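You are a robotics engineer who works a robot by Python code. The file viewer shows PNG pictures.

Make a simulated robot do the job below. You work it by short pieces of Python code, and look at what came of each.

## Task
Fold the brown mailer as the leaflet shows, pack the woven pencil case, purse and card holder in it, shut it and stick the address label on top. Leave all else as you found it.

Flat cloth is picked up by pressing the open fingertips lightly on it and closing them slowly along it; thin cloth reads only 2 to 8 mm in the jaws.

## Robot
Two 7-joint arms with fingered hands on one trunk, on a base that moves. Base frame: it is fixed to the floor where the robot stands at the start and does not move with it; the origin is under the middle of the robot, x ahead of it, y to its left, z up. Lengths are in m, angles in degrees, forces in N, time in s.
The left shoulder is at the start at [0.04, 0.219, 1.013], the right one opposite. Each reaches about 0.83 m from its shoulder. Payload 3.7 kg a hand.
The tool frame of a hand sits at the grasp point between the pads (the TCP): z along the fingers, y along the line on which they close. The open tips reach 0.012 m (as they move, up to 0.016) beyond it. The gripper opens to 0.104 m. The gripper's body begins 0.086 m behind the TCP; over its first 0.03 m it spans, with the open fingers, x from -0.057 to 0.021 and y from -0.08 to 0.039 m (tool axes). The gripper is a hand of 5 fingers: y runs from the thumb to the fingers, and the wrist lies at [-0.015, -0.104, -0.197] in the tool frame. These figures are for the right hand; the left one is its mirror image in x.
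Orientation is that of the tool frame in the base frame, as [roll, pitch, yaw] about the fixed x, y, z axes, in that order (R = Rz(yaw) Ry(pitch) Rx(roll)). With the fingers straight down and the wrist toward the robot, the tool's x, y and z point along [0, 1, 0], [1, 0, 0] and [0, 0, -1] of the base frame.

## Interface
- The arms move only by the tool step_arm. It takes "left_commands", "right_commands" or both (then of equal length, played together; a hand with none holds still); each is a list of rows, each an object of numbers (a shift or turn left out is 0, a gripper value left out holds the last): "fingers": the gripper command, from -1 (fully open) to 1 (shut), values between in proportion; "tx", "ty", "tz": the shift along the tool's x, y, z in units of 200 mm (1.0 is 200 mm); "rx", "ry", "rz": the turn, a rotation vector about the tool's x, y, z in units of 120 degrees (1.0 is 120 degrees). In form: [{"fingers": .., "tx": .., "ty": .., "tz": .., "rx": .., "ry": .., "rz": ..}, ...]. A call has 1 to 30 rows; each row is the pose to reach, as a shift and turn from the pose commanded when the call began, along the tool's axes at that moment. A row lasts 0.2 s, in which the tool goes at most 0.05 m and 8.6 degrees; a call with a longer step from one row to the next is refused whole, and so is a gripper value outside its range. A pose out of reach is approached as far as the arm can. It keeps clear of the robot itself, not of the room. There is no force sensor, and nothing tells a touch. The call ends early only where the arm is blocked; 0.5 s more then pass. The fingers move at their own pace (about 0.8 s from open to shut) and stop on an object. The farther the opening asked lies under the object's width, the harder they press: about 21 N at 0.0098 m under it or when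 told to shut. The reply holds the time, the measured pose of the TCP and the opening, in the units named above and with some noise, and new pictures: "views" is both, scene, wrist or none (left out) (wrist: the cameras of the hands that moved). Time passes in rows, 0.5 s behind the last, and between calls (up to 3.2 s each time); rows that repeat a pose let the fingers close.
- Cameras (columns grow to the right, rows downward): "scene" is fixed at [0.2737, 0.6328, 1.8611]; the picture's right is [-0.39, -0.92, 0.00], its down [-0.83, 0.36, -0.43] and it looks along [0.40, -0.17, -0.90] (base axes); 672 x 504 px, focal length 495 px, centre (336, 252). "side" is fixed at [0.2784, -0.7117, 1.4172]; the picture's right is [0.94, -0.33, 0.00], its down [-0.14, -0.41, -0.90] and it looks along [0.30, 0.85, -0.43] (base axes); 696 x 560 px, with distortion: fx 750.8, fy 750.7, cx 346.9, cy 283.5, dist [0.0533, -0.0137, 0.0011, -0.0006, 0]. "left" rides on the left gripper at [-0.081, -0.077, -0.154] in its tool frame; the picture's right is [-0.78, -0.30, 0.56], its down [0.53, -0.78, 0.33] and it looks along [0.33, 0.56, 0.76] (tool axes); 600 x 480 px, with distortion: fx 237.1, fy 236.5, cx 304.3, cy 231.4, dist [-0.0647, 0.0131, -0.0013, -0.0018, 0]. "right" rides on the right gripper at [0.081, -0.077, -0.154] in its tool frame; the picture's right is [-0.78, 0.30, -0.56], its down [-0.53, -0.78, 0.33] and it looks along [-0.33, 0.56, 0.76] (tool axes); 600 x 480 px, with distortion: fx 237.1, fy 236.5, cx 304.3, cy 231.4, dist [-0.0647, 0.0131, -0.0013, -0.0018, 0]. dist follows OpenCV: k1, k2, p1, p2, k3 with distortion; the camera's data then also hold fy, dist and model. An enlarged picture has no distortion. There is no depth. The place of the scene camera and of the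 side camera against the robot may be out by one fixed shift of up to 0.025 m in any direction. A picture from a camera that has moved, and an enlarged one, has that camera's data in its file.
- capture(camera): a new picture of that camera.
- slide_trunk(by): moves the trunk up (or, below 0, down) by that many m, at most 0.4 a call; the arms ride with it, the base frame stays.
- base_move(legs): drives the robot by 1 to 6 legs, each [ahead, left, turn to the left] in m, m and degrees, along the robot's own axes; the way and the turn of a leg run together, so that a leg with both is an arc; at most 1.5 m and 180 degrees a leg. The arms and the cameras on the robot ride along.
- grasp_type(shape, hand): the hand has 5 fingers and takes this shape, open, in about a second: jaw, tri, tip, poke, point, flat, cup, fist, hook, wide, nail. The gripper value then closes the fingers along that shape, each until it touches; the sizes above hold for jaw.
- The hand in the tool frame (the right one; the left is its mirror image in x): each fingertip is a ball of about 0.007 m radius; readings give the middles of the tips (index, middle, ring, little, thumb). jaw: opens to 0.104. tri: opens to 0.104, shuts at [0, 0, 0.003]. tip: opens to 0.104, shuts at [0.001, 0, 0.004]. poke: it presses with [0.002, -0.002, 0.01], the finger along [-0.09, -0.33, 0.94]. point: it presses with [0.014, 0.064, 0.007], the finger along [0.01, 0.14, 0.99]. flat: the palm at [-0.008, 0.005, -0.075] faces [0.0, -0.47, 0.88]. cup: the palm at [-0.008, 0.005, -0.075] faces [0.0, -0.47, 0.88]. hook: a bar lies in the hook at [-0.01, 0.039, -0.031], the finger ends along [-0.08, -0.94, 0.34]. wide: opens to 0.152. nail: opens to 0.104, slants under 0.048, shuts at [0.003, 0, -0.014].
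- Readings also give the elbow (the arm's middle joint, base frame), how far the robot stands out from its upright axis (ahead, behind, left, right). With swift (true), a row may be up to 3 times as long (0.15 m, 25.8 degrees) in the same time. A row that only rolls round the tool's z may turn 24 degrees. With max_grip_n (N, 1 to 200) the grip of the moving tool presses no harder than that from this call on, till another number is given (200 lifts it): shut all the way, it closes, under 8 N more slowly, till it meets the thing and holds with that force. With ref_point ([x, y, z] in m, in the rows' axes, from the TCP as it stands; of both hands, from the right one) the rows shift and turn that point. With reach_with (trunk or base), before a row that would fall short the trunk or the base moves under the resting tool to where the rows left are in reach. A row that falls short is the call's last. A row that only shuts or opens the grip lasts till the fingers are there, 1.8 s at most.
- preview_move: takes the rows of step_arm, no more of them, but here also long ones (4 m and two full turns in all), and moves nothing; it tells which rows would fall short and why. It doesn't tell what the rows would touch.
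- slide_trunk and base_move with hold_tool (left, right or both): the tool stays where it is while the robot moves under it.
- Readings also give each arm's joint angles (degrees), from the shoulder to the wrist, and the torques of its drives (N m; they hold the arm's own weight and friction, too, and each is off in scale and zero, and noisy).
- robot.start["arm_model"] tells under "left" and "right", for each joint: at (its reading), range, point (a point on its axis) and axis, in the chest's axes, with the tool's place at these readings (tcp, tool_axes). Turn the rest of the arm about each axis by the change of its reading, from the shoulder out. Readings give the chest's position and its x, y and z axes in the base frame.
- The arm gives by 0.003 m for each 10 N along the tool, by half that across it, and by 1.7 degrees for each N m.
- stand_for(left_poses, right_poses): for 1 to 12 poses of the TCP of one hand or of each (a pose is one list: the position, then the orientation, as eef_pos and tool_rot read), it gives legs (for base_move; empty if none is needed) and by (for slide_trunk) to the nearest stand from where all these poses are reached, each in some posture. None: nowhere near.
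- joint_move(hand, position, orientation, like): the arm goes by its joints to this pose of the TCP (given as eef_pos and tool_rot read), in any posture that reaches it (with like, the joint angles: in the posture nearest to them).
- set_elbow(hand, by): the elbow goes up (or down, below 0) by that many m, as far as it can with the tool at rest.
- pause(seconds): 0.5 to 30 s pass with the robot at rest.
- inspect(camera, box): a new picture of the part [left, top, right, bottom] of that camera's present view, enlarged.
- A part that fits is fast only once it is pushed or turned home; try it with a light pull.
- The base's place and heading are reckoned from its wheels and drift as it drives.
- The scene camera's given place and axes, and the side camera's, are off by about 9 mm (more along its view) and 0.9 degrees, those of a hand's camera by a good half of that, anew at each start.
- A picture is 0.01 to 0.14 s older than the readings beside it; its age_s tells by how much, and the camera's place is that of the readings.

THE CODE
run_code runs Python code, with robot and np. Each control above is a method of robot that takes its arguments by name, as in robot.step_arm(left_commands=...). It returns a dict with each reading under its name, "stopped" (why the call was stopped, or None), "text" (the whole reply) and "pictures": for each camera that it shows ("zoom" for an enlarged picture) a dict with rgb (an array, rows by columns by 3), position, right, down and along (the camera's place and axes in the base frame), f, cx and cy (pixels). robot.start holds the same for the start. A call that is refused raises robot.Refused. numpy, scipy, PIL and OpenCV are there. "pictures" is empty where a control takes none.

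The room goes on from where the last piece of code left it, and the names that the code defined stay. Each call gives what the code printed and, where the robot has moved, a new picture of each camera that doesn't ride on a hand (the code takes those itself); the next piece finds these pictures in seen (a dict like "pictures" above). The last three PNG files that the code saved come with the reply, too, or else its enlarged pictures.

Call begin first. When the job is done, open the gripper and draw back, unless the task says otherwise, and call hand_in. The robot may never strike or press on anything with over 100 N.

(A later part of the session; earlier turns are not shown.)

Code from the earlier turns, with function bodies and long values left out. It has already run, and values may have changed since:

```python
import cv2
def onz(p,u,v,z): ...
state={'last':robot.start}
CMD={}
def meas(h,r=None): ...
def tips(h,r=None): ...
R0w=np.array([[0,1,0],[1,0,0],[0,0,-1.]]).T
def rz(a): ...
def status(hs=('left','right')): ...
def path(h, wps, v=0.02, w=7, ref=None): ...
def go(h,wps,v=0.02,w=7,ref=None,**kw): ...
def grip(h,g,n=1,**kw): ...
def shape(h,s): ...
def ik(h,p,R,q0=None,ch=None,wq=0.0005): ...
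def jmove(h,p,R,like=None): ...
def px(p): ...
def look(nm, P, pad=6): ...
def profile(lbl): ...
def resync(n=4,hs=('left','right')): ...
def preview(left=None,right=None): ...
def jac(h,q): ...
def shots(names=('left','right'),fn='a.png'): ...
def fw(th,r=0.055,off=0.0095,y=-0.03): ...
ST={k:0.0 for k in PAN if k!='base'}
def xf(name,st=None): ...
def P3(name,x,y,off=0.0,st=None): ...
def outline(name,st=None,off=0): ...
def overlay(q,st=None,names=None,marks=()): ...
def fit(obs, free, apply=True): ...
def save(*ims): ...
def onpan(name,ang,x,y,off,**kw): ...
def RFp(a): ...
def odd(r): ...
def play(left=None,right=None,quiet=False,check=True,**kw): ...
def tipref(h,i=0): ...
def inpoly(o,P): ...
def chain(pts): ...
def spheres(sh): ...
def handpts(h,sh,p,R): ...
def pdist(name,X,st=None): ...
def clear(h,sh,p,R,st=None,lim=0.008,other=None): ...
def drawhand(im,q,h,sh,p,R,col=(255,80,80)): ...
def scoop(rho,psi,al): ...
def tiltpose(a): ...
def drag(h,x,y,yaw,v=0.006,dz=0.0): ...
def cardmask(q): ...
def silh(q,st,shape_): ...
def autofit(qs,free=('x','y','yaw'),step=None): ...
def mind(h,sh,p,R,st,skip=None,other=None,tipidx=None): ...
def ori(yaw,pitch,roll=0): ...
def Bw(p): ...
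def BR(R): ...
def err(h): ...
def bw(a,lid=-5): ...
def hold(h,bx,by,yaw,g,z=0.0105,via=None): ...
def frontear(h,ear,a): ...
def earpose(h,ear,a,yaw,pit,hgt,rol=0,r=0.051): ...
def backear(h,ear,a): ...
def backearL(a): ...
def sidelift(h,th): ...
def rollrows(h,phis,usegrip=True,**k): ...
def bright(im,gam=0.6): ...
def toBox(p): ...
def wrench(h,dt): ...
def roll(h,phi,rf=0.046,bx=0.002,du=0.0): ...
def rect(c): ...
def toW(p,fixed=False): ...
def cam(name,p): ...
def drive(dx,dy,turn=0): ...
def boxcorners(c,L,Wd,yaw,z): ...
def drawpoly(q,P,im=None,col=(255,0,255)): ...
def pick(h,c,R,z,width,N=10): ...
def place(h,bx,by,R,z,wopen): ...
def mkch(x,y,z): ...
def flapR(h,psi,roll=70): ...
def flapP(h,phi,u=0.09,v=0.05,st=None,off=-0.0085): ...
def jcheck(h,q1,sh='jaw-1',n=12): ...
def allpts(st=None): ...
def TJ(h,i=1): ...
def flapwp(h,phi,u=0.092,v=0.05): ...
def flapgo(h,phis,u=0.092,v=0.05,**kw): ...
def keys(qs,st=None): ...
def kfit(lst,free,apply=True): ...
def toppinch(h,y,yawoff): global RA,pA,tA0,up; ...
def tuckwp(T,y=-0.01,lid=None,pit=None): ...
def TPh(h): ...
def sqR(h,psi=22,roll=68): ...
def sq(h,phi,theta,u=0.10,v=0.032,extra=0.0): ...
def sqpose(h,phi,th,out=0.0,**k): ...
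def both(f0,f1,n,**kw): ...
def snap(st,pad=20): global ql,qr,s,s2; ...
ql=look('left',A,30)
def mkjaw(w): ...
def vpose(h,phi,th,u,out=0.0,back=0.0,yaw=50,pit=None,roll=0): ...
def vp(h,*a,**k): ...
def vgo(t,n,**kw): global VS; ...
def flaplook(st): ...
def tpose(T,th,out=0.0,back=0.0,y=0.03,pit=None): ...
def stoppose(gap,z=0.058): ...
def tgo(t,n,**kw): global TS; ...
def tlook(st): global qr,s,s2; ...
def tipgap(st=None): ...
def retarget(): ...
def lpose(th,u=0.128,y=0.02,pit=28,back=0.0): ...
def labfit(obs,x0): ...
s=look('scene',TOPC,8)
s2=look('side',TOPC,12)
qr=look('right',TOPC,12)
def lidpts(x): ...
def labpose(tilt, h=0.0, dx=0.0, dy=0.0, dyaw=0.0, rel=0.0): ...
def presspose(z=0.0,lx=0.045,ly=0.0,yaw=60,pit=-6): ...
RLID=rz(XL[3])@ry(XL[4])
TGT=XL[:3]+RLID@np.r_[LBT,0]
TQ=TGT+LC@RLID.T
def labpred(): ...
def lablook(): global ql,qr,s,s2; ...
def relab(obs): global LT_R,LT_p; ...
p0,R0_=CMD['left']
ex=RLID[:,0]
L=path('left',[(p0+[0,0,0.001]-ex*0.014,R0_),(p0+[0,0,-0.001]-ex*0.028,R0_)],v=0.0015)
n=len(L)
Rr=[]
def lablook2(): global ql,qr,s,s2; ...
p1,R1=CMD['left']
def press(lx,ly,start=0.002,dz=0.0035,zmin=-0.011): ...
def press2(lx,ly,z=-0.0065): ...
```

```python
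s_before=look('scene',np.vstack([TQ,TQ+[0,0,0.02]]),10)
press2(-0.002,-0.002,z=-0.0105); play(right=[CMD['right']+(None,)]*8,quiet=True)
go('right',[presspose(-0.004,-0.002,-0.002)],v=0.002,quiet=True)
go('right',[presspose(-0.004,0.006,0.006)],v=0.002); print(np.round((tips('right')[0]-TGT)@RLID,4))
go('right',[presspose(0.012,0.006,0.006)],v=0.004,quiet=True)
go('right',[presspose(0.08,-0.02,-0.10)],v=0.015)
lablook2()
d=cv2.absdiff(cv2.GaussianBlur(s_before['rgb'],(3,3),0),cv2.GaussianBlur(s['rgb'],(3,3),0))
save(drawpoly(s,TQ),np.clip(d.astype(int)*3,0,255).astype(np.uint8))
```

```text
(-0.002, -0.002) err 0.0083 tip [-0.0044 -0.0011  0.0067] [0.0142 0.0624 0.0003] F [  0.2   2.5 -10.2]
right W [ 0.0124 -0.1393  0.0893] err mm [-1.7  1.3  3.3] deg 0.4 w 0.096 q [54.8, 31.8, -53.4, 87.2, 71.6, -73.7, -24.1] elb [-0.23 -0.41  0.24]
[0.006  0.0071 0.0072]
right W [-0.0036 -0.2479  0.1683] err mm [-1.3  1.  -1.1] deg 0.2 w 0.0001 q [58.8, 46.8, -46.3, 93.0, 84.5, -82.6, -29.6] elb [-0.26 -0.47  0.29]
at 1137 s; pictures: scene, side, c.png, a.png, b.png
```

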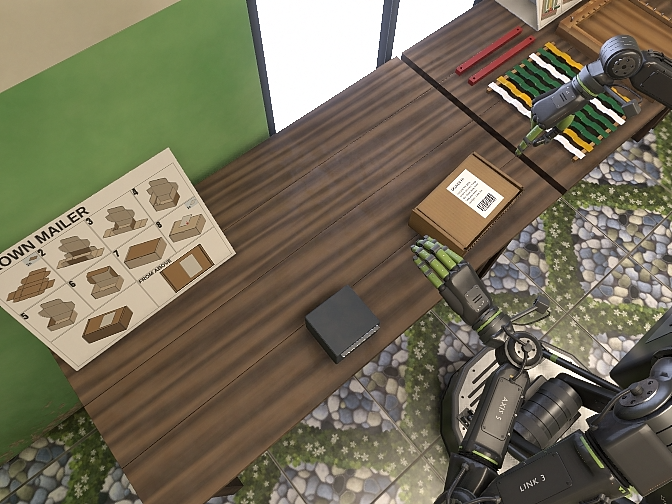

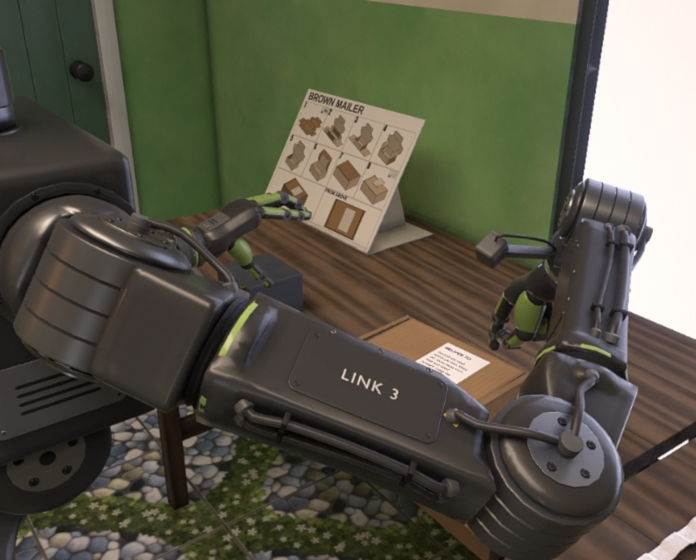

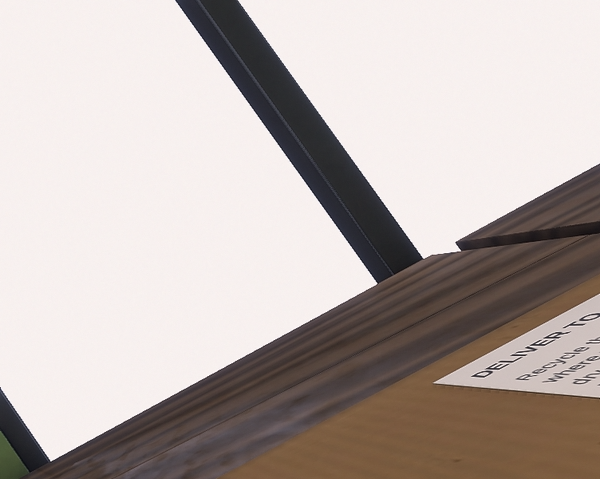

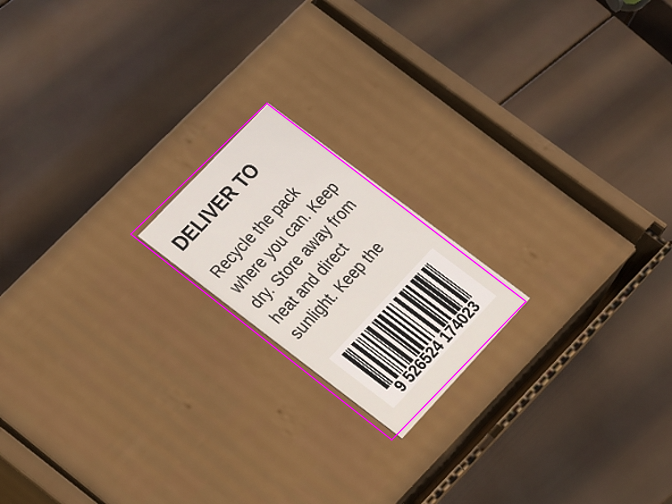

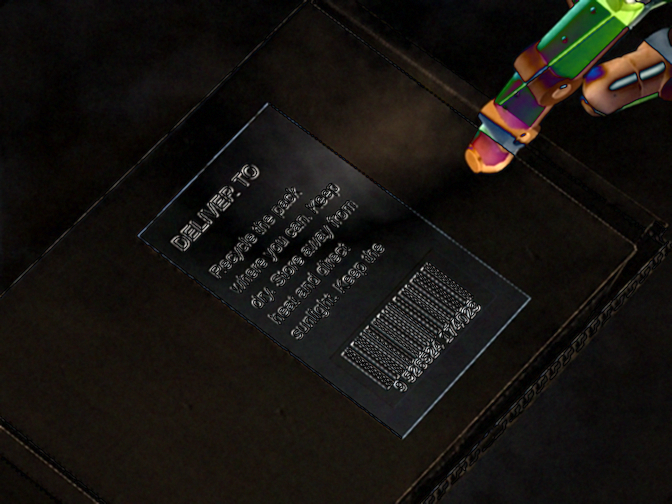

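```python
go('right',[([-0.04,-0.33,0.22],ori(35,10))],v=0.02,quiet=True)
shape('right','jaw')
go('left',[([-0.03,0.24,0.2],ori(-25,35))],v=0.02)
pr,Rr=np.array([-0.02,-0.38,0.2]),ori(-10,0,65)
qR,e,a=ik('right',pr,Rr,[0,40,10,105,85,-50,35]); print(np.round(qR),e); jcheck('right',qR,n=7)
```

```text
left W [-0.0282  0.2421  0.2013] err mm [1.8 2.1 1.3] deg 0.3 w 0.0974 q [34.7, 86.0, -51.6, 124.8, 14.6, -14.7, 66.6] elb [-0.44  0.5   0.37]
[  5.  46.  17.  94.  98. -63.  22.] 1.961903642519463e-07
[-0.042 -0.33   0.221] 0.177 SR:i elb [-0.4  -0.56  0.33]
[-0.031 -0.319  0.226] 0.181 SR:i elb [-0.39 -0.55  0.31]
[-0.022 -0.315  0.228] 0.187 SR:i elb [-0.39 -0.54  0.28]
[-0.016 -0.319  0.228] 0.191 SR:t elb [-0.39 -0.53  0.26]
[-0.012 -0.331  0.224] 0.192 SR:t elb [-0.4  -0.52  0.23]
[-0.013 -0.352  0.215] 0.174 table2:l elb [-0.41 -0.5   0.2 ]
[-0.02 -0.38  0.2 ] 0.146 table2:l elb [-0.43 -0.49  0.18]
at 1145 s; pictures: scene, side
```

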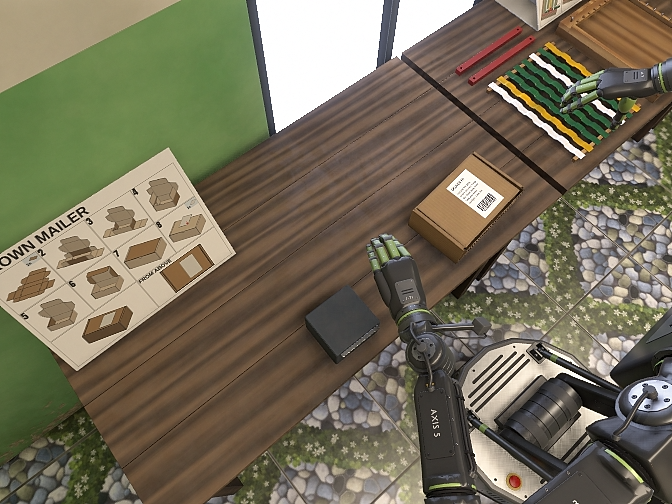

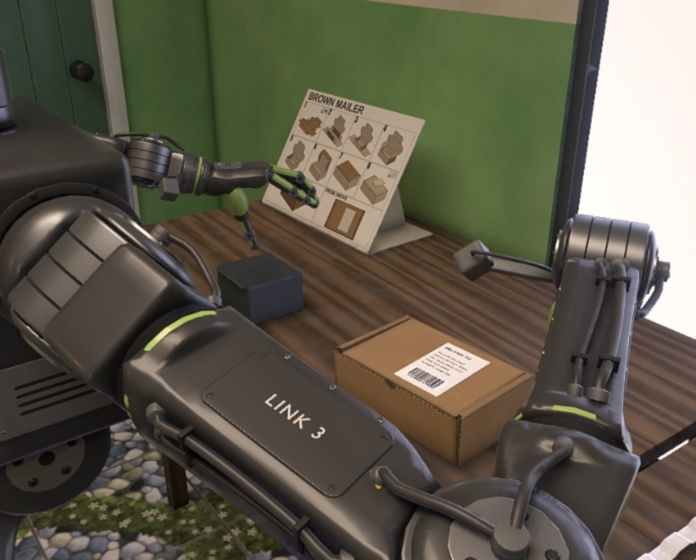

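```python
jmove('right',pr,Rr,like=qR)
TOPC=np.array([Bw([sx*0.08,sy*0.1175,z]) for sx in(1,-1) for sy in(1,-1) for z in(0,0.078)])
s=look('scene',TOPC,6); s2=look('side',TOPC,10); qr=look('right',TOPC,10); ql=look('left',TOPC,10)
save(s['rgb'],bright(s2['rgb'],0.8),bright(qr['rgb'],0.7))
```

```text
right W [-0.0196 -0.3806  0.2011] err mm [ 0.4 -0.6  1.1] deg 0.2 w 0.103 q [0.9, 58.3, 8.7, 94.1, 112.2, -50.7, 17.1] elb [-0.45 -0.52  0.23]
at 1151 s; pictures: scene, side, a.png, b.png, c.png
```

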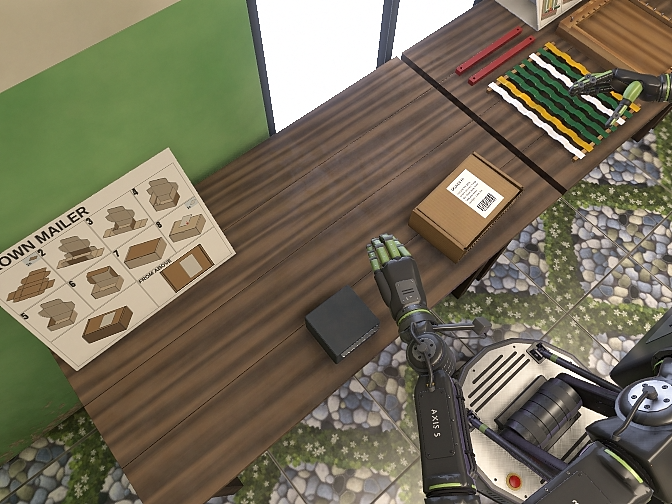

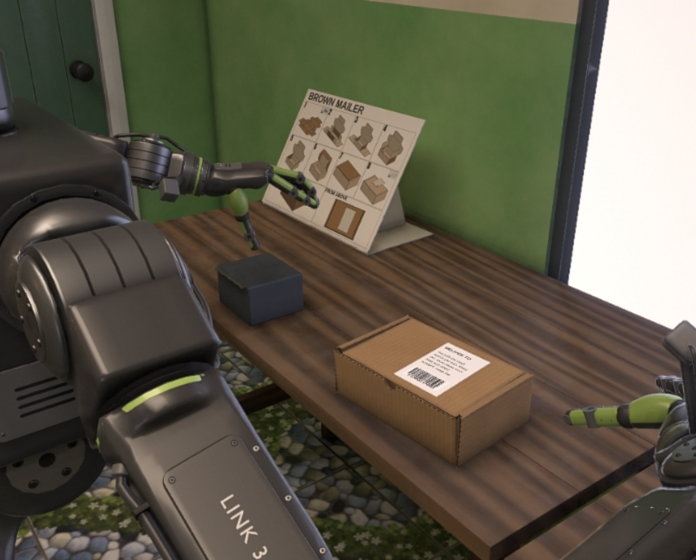

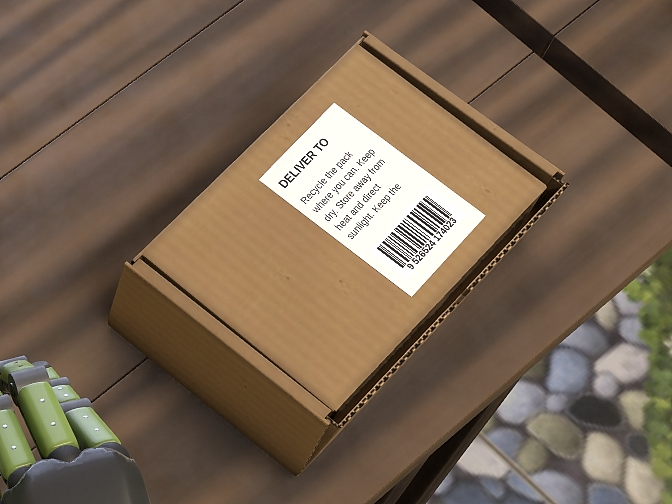

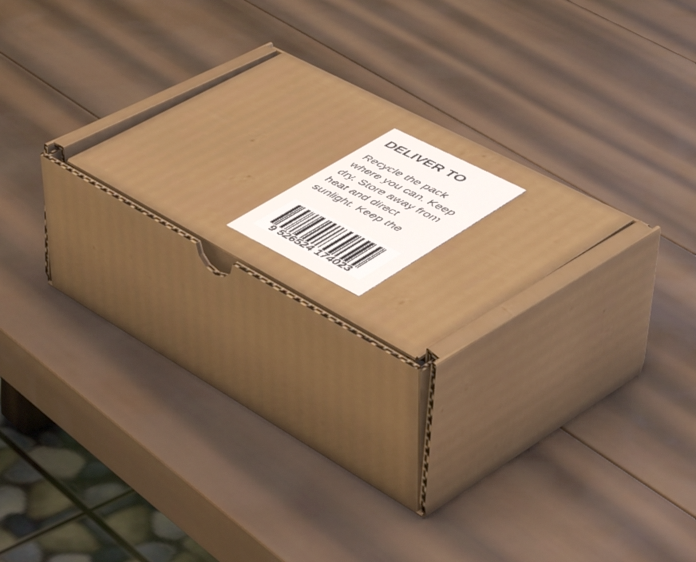

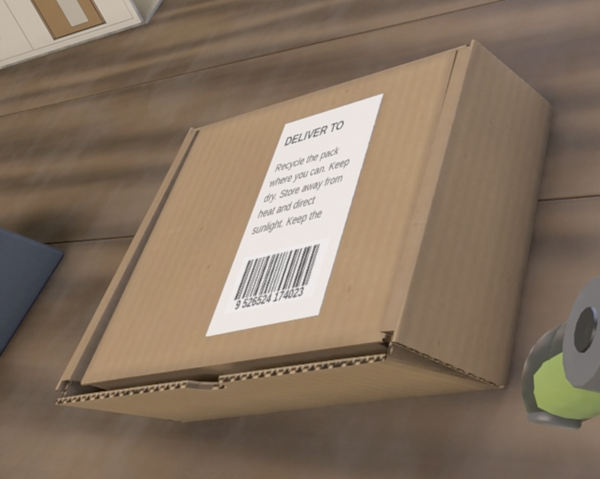

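```python
kfit([(s,{2:(297,474),3:(109,323),4:(567,185),5:(340,426)}),(s2,{0:(421,516),1:(643,367),2:(49,281),4:(421,368),5:(42,154)}),(qr,{0:(503,389),1:(551,106),4:(387,358),5:(56,401)})],['x','y','yaw','F'])
print('label rel. lid centre',np.round((np.mean([onz(s,u,v,0.0758) for u,v in((335,103),(259,180),(411,297),(485,216))],0)-np.mean([onz(s,u,v,0.0758) for u,v in((360,44),(142,257),(333,413),(547,185))],0))@RLID,4))
RS=BR(rz(-46)@R0w); pS,_=stoppose(0.012)
pl=pS+[-0.02,0.12,0.14]
qL,e,a=ik('left',pl,RS,[70,52,-60,97,80,-67,0]); print(np.round(qL),e); jcheck('left',qL,n=6)
RF=BR(ori(0,30))
def fpose(gap,F=None): return P3('F',-0.074-0.060,0.04,-0.0085-gap,dict(ST,F=F or ST['F']))-RF@np.array([0,-0.0585,0.002]),RF
pF,_=fpose(0.012); pr=pF+[0,-0.15,0.12]
qR,e,a=ik('right',pr,RF,[45,45,-60,130,10,-75,55]); print(np.round(qR),e); jcheck('right',qR,n=6)
print(np.round(ik('right',fpose(0,91)[0],RF,qR)[0]),clear('right','jaw-1',*fpose(0,91),dict(ST,F=91),0.02,('left','jawV',*stoppose(0))))
```

```text
{'x': 0.0193, 'y': -0.0638, 'yaw': 6.4053, 'F': 84.5832} res [-0.8  0.6 -0.4 -0.3  0.1 -1.5 -2.2  1.   0.7 -2.5 -5.9  2.9 -2.1 -1.6
 -3.9  2.1 -1.8  0.4  3.8 -3.5  2.4  3.2  5.  -0.2  5.6 -0. ]
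label rel. lid centre [-0.001 -0.023  0.   ]
[ 72.  46. -61.  87.  79. -68.  -5.] 1.1763553238729855e-07
[-0.029  0.239  0.203] 0.089 disp:t elb [-0.44  0.5   0.37]
[0.021 0.268 0.196] 0.078 disp:t elb [-0.41  0.49  0.34]
[0.054 0.276 0.185] 0.073 disp:t elb [-0.37  0.48  0.32]
[0.072 0.26  0.178] 0.075 disp:t elb [-0.33  0.46  0.31]
[0.077 0.224 0.182] 0.096 disp:t elb [-0.29  0.43  0.32]
[0.069 0.177 0.202] 0.137 SL:i elb [-0.25  0.4   0.33]
[ 43.  49. -54. 138.   7. -80.  64.] 8.337635391567342e-08
[-0.02  -0.381  0.2  ] 0.146 table2:l elb [-0.44 -0.52  0.23]
[-0.035 -0.308  0.152] 0.115 table2:l elb [-0.42 -0.52  0.22]
[-0.046 -0.263  0.124] 0.074 SR:i elb [-0.39 -0.51  0.22]
[-0.044 -0.235  0.123] 0.053 SR:i elb [-0.36 -0.5   0.22]
[-0.036 -0.209  0.152] 0.072 F:t elb [-0.33 -0.49  0.23]
[-0.035 -0.18   0.21 ] 0.101 F:t elb [-0.31 -0.48  0.24]
[ 38.  20. -71. 113. -19. -80.  70.] {'F:t': -1, 'T:t': 1, 'lid:t': 3}
at 1151 s; pictures: none, as the robot has not moved
```

```python
go('left',[(CMD['left'][0]+[0,0,0.03],None)],v=0.02,quiet=True)
jmove('left',pl+[0,0,0.03],RS,like=qL)
for w in(0.07,0.045,0.032): grip('left',1-w/0.052,quiet=True)
L=path('left',[(pS+[0.012,0.014,0.10],RS),(pS+[0.004,0.007,0.03],RS),(pS+[0,0.003,0],RS)],v=0.015)
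print(min(mind('left','jawV',p,R,ST) for p,R,g in L)); play(left=L)
go('right',[(CMD['right'][0]+[0,0,0.05],None)],v=0.02,quiet=True)
jmove('right',pr+[0,-0.03,0.04],RF,like=qR)
Rr=path('right',[(pF+[-0.015,0,0.06],RF),(pF+[-0.005,0,0.02],RF),(pF,RF)],v=0.015)
print(min(mind('right','jaw-1',p,R,ST,other=('left','jawV',*CMD['left'])) for p,R,g in Rr)); play(right=Rr)
print(state['last']['right_fingertips'][4])
s=look('scene',TOPC,12); qr=look('right',TOPC,10); ql=look('left',TOPC,10)
save(overlay(s,None,['F','lid','B']),overlay(qr,None,['F','lid']),overlay(ql,None,['B','lid']))
```

```text
left W [0.0698 0.1768 0.2318] err mm [ 1.3 -0.5 -0.2] deg 0.1 w 0.0974 q [74.8, 45.5, -58.8, 86.2, 80.0, -72.2, -4.1] elb [-0.24  0.4   0.34]
(np.float64(0.006904855225852881), 'SL:t')
left W [0.0883 0.0579 0.0613] err mm [-0.3 -2.5 -0.7] deg 0.2 w 0.0331 q [61.8, 28.2, -67.7, 75.8, 62.1, -54.3, 3.3] elb [-0.21  0.32  0.26]
right W [-0.0364 -0.2085  0.2495] err mm [-1.1  1.2 -0.8] deg 0.2 w 0.103 q [45.2, 54.8, -45.4, 140.4, 18.2, -79.2, 60.8] elb [-0.32 -0.5   0.27]
(np.float64(0.011454679212187034), 'F:t')
right W [-0.0345 -0.031   0.0909] err mm [ 0.8 -1.3  0.6] deg 0.2 w 0.103 q [37.6, 21.4, -73.1, 116.2, -20.6, -82.0, 71.3] elb [-0.28 -0.35  0.16]
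[-0.0002, -0.06, 0.0008]
at 1174 s; pictures: scene, side, a.png, b.png, c.png
```

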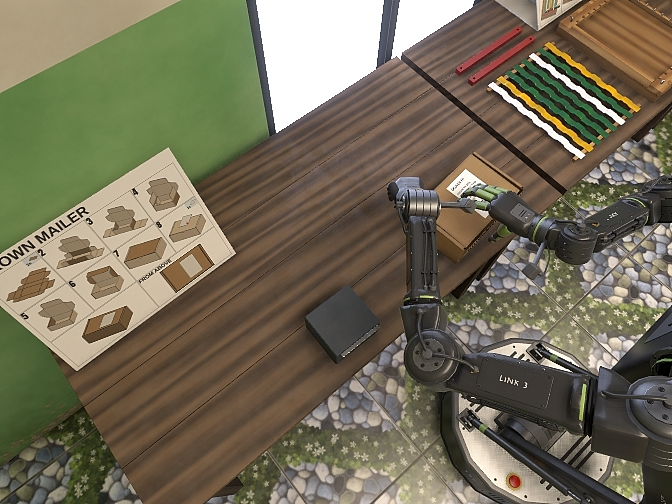

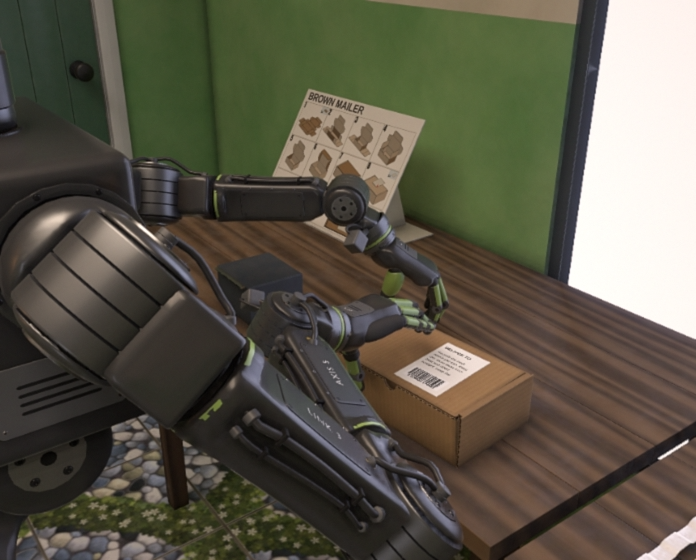

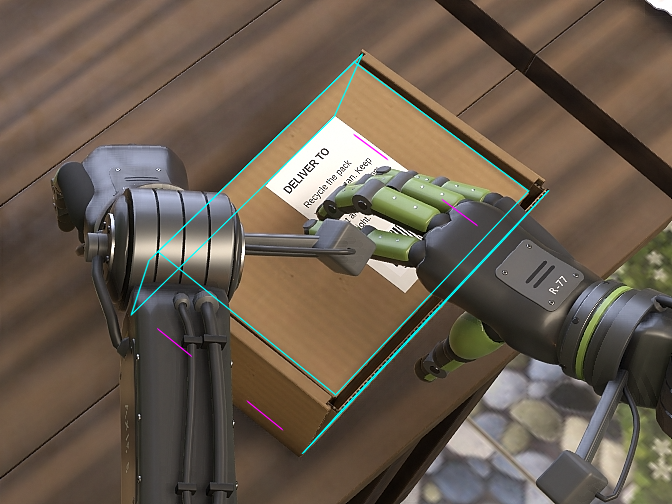

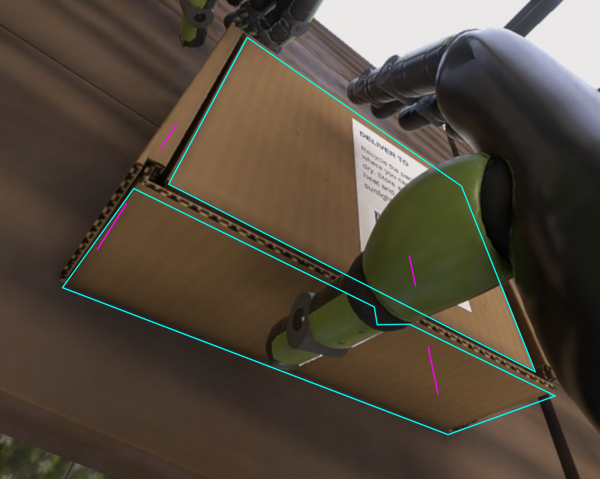

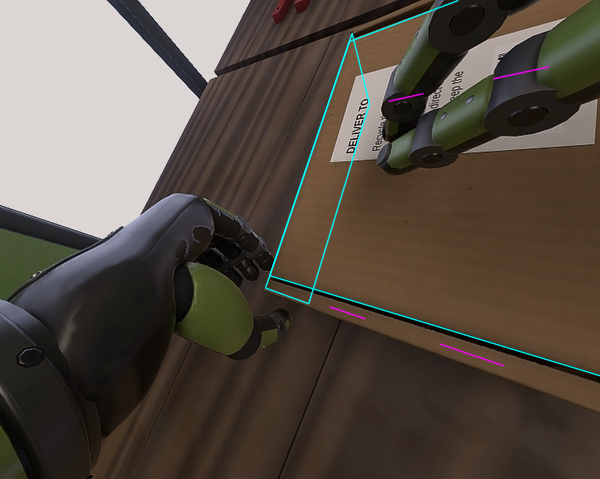

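```python
oy=BR(np.eye(3))@[0,0.018,0]
print(mind('right','jaw-1',fpose(0,91)[0]+oy,RF,dict(ST,F=80,x=1),other=('left','jawV',*stoppose(0))))
go('left',[(stoppose(0.0)[0]+[0,0.003,0],RS)],v=0.003)
s2a=look('side',TOPC,10)
go('right',[(fpose(0.003)[0]+oy,RF)],v=0.004,quiet=True); t0=np.array(state['last']['right_joint torques'])
go('right',[(fpose(-0.003,91)[0]+oy,RF)],v=0.0015); play(right=[CMD['right']+(None,)]*3,quiet=True)
print(state['last']['right_fingertips'][4],np.round(wrench('right',np.array(state['last']['right_joint torques'])-t0)[:3],1)); status(['left'])
s2b=look('side',TOPC,10); sb=look('scene',TOPC,12)
go('right',[(fpose(0.012)[0]+oy,RF)],v=0.003)
s2=look('side',TOPC,10); s=look('scene',TOPC,12)
save(sb['rgb'],s['rgb'],s2['rgb'])
```

```text
(np.float64(0.018282256518248205), 'other')
left W [0.078  0.0589 0.0619] err mm [ 1.4 -0.1 -0. ] deg 0.1 w 0.0331 q [61.0, 29.8, -67.7, 79.8, 60.6, -55.1, 5.9] elb [-0.22  0.33  0.26]
right W [-0.0156 -0.0077  0.0928] err mm [0.2 1.7 0.2] deg 0.2 w 0.0975 q [39.2, 17.1, -72.1, 111.0, -19.6, -80.8, 70.4] elb [-0.27 -0.33  0.15]
[-0.0002, -0.0587, 0.0007] [ 0.6 -0.5 -0.1]
left W [0.0769 0.0596 0.0633] err mm [0.3 0.6 1.4] deg 0.3 w 0.0328 q [61.0, 29.7, -67.7, 79.8, 60.5, -55.1, 6.1] elb [-0.22  0.33  0.26]
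right W [-0.0368 -0.0118  0.0907] err mm [0.5 0.  0.4] deg 0.2 w 0.0969 q [37.5, 18.1, -73.8, 114.2, -21.8, -83.1, 71.3] elb [-0.28 -0.33  0.15]
at 1184 s; pictures: scene, side, a.png, b.png, c.png
```

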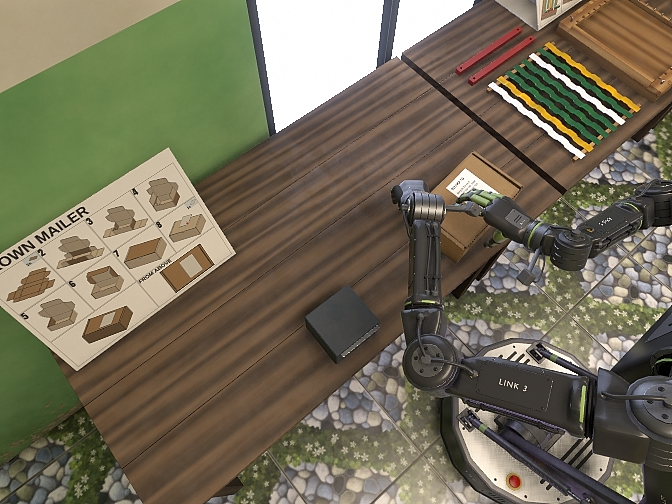

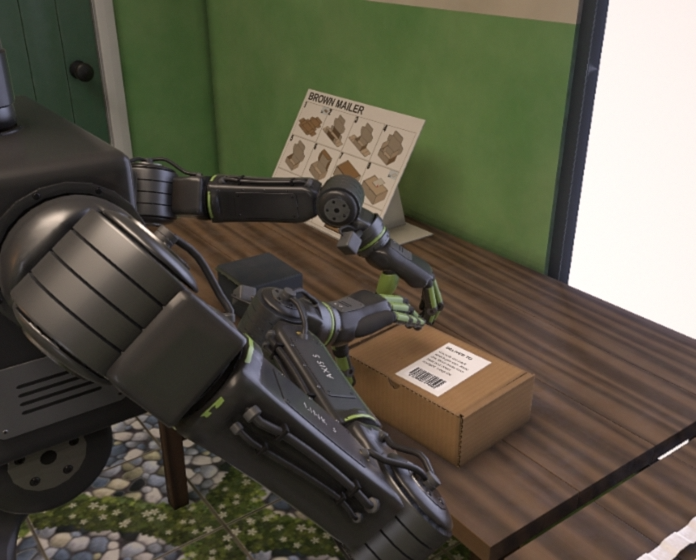

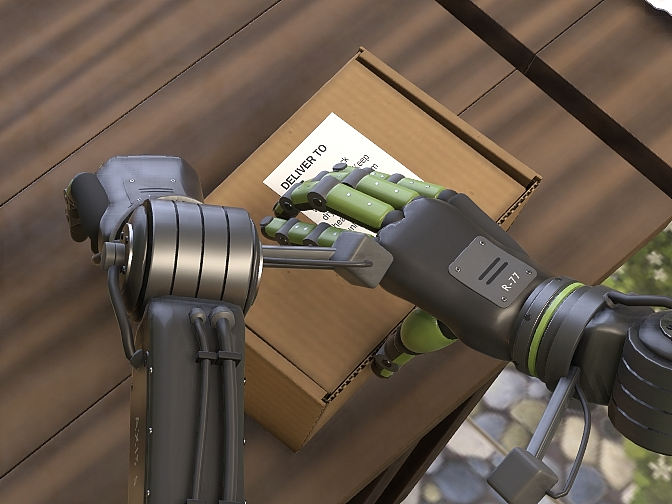

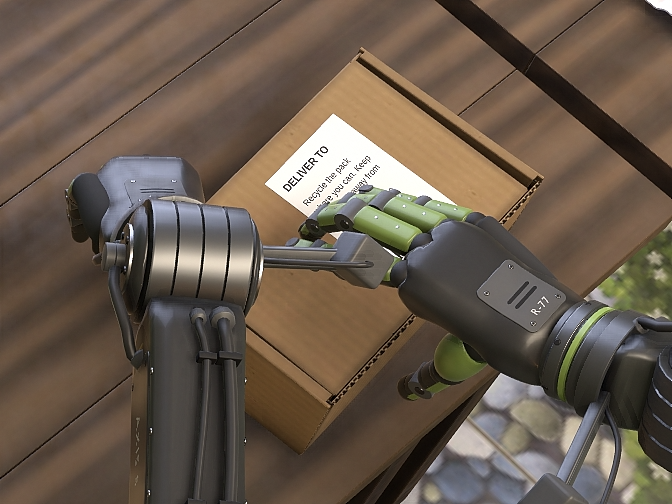

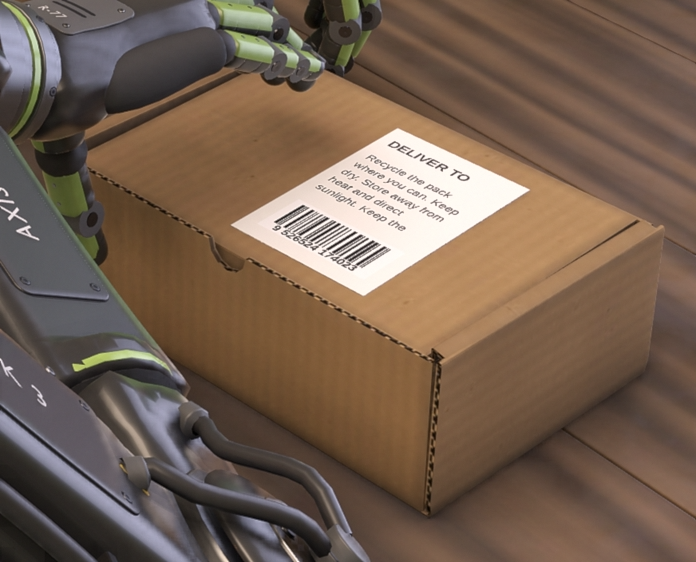

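```python
p0,R0_=CMD['right']
go('right',[(p0+[-0.012,0,0.03],R0_,None,0.008),(p0+[-0.01,-0.05,0.12],R0_),([-0.02,-0.33,0.25],ori(15,15))],v=0.02)
p0,R0_=CMD['left']
go('left',[(p0+[0.012,0.008,0.0],R0_,None,0.005),(p0+[0.015,0.02,0.08],R0_),(p0+[-0.06,0.17,0.19],R0_,-1)],v=0.015)
grip('left',-1); grip('right',-1)
drive(-0.12,0.0)
sa=look('scene',TOPC,8)
robot.pause(seconds=20)
s=look('scene',TOPC,8); s2=look('side',TOPC,10)
now=robot.capture(camera='scene')['pictures']['scene']['rgb']; st0=robot.start['pictures']['scene']['rgb']
print('change in 20 s',float(np.abs(cv2.GaussianBlur(sa['rgb'],(5,5),0).astype(int)-cv2.GaussianBlur(s['rgb'],(5,5),0)).mean()))
save(s['rgb'],s2['rgb'],np.hstack([st0,cv2.addWeighted(st0,0.5,now,0.5,0)]))
```

```text
right W [-0.0194 -0.3294  0.2494] err mm [ 0.6  0.6 -0.6] deg 0.1 w 0.0969 q [41.9, 73.6, -30.2, 122.5, 61.9, -60.7, 30.0] elb [-0.39 -0.55  0.33]
left W [0.0167 0.2282 0.2519] err mm [ 0.1 -0.8 -0. ] deg 0.1 w 0.1038 q [71.9, 57.5, -53.7, 97.1, 85.3, -74.8, -4.6] elb [-0.29  0.45  0.35]
left W [0.0167 0.228  0.2531] err mm [ 0.1 -1.   1.2] deg 0.2 w 0.1038 q [72.0, 57.3, -53.7, 96.8, 85.3, -74.9, -4.7] elb [-0.29  0.44  0.34]
right W [-0.0192 -0.3294  0.2506] err mm [0.8 0.6 0.6] deg 0.1 w 0.0969 q [42.0, 73.4, -30.2, 122.2, 62.0, -60.7, 29.7] elb [-0.39 -0.55  0.32]
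None [] [0.0681, -0.0457, 16.6] [-0.6263 -0.0346  0.3913]
change in 20 s 0.6343281525573192
at 1223 s; pictures: scene, side, a.png, b.png, c.png
```

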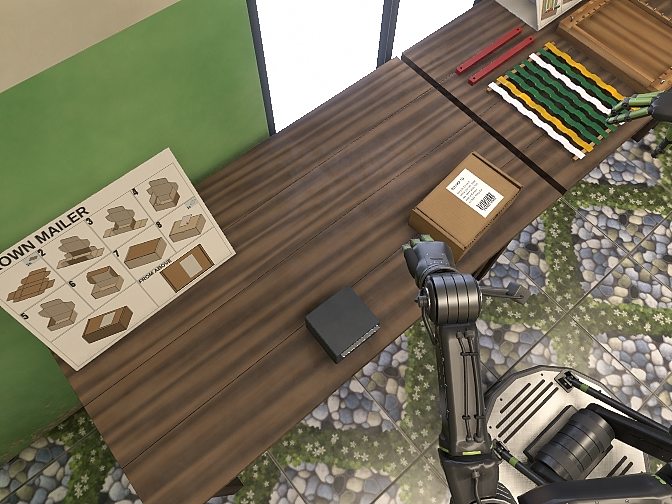

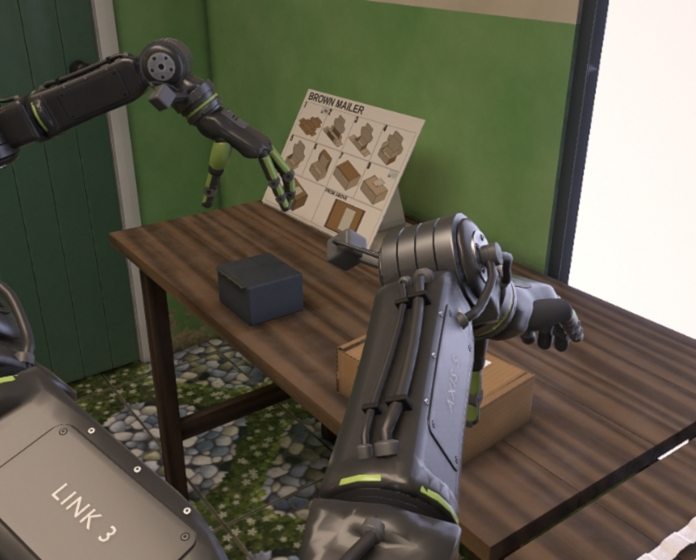

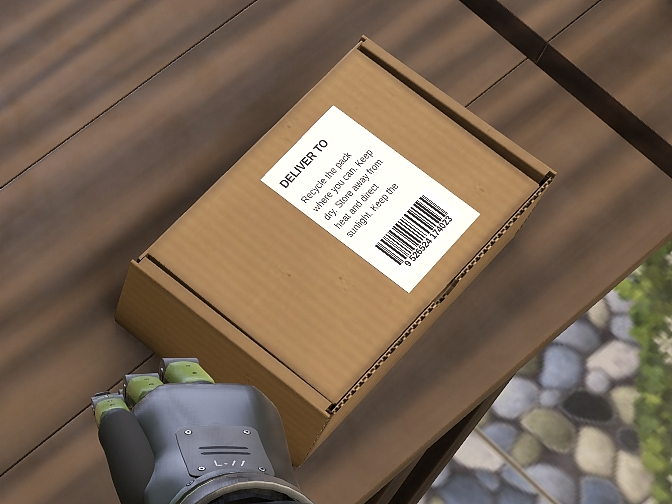

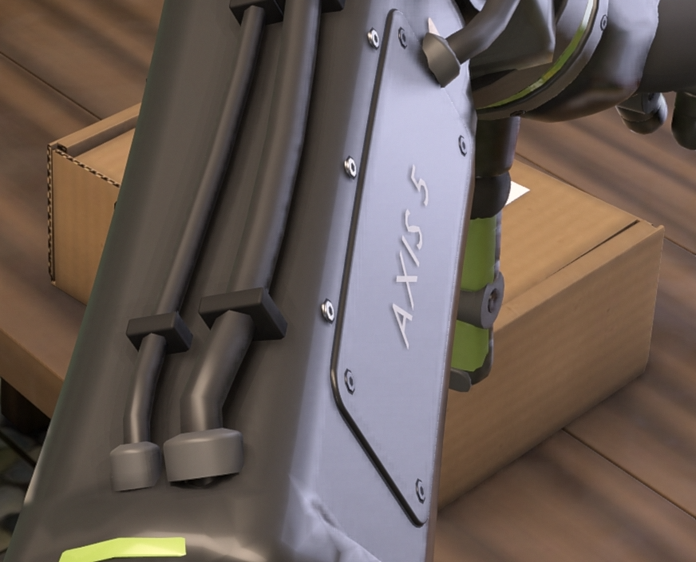

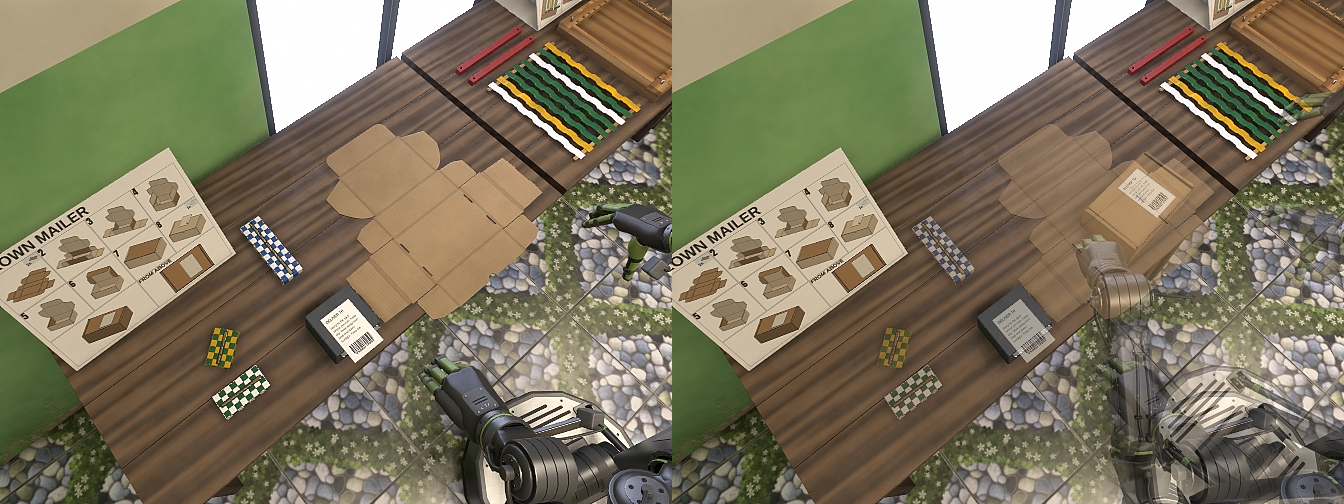

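Request:
hand_in()

```text
Handed in.
```

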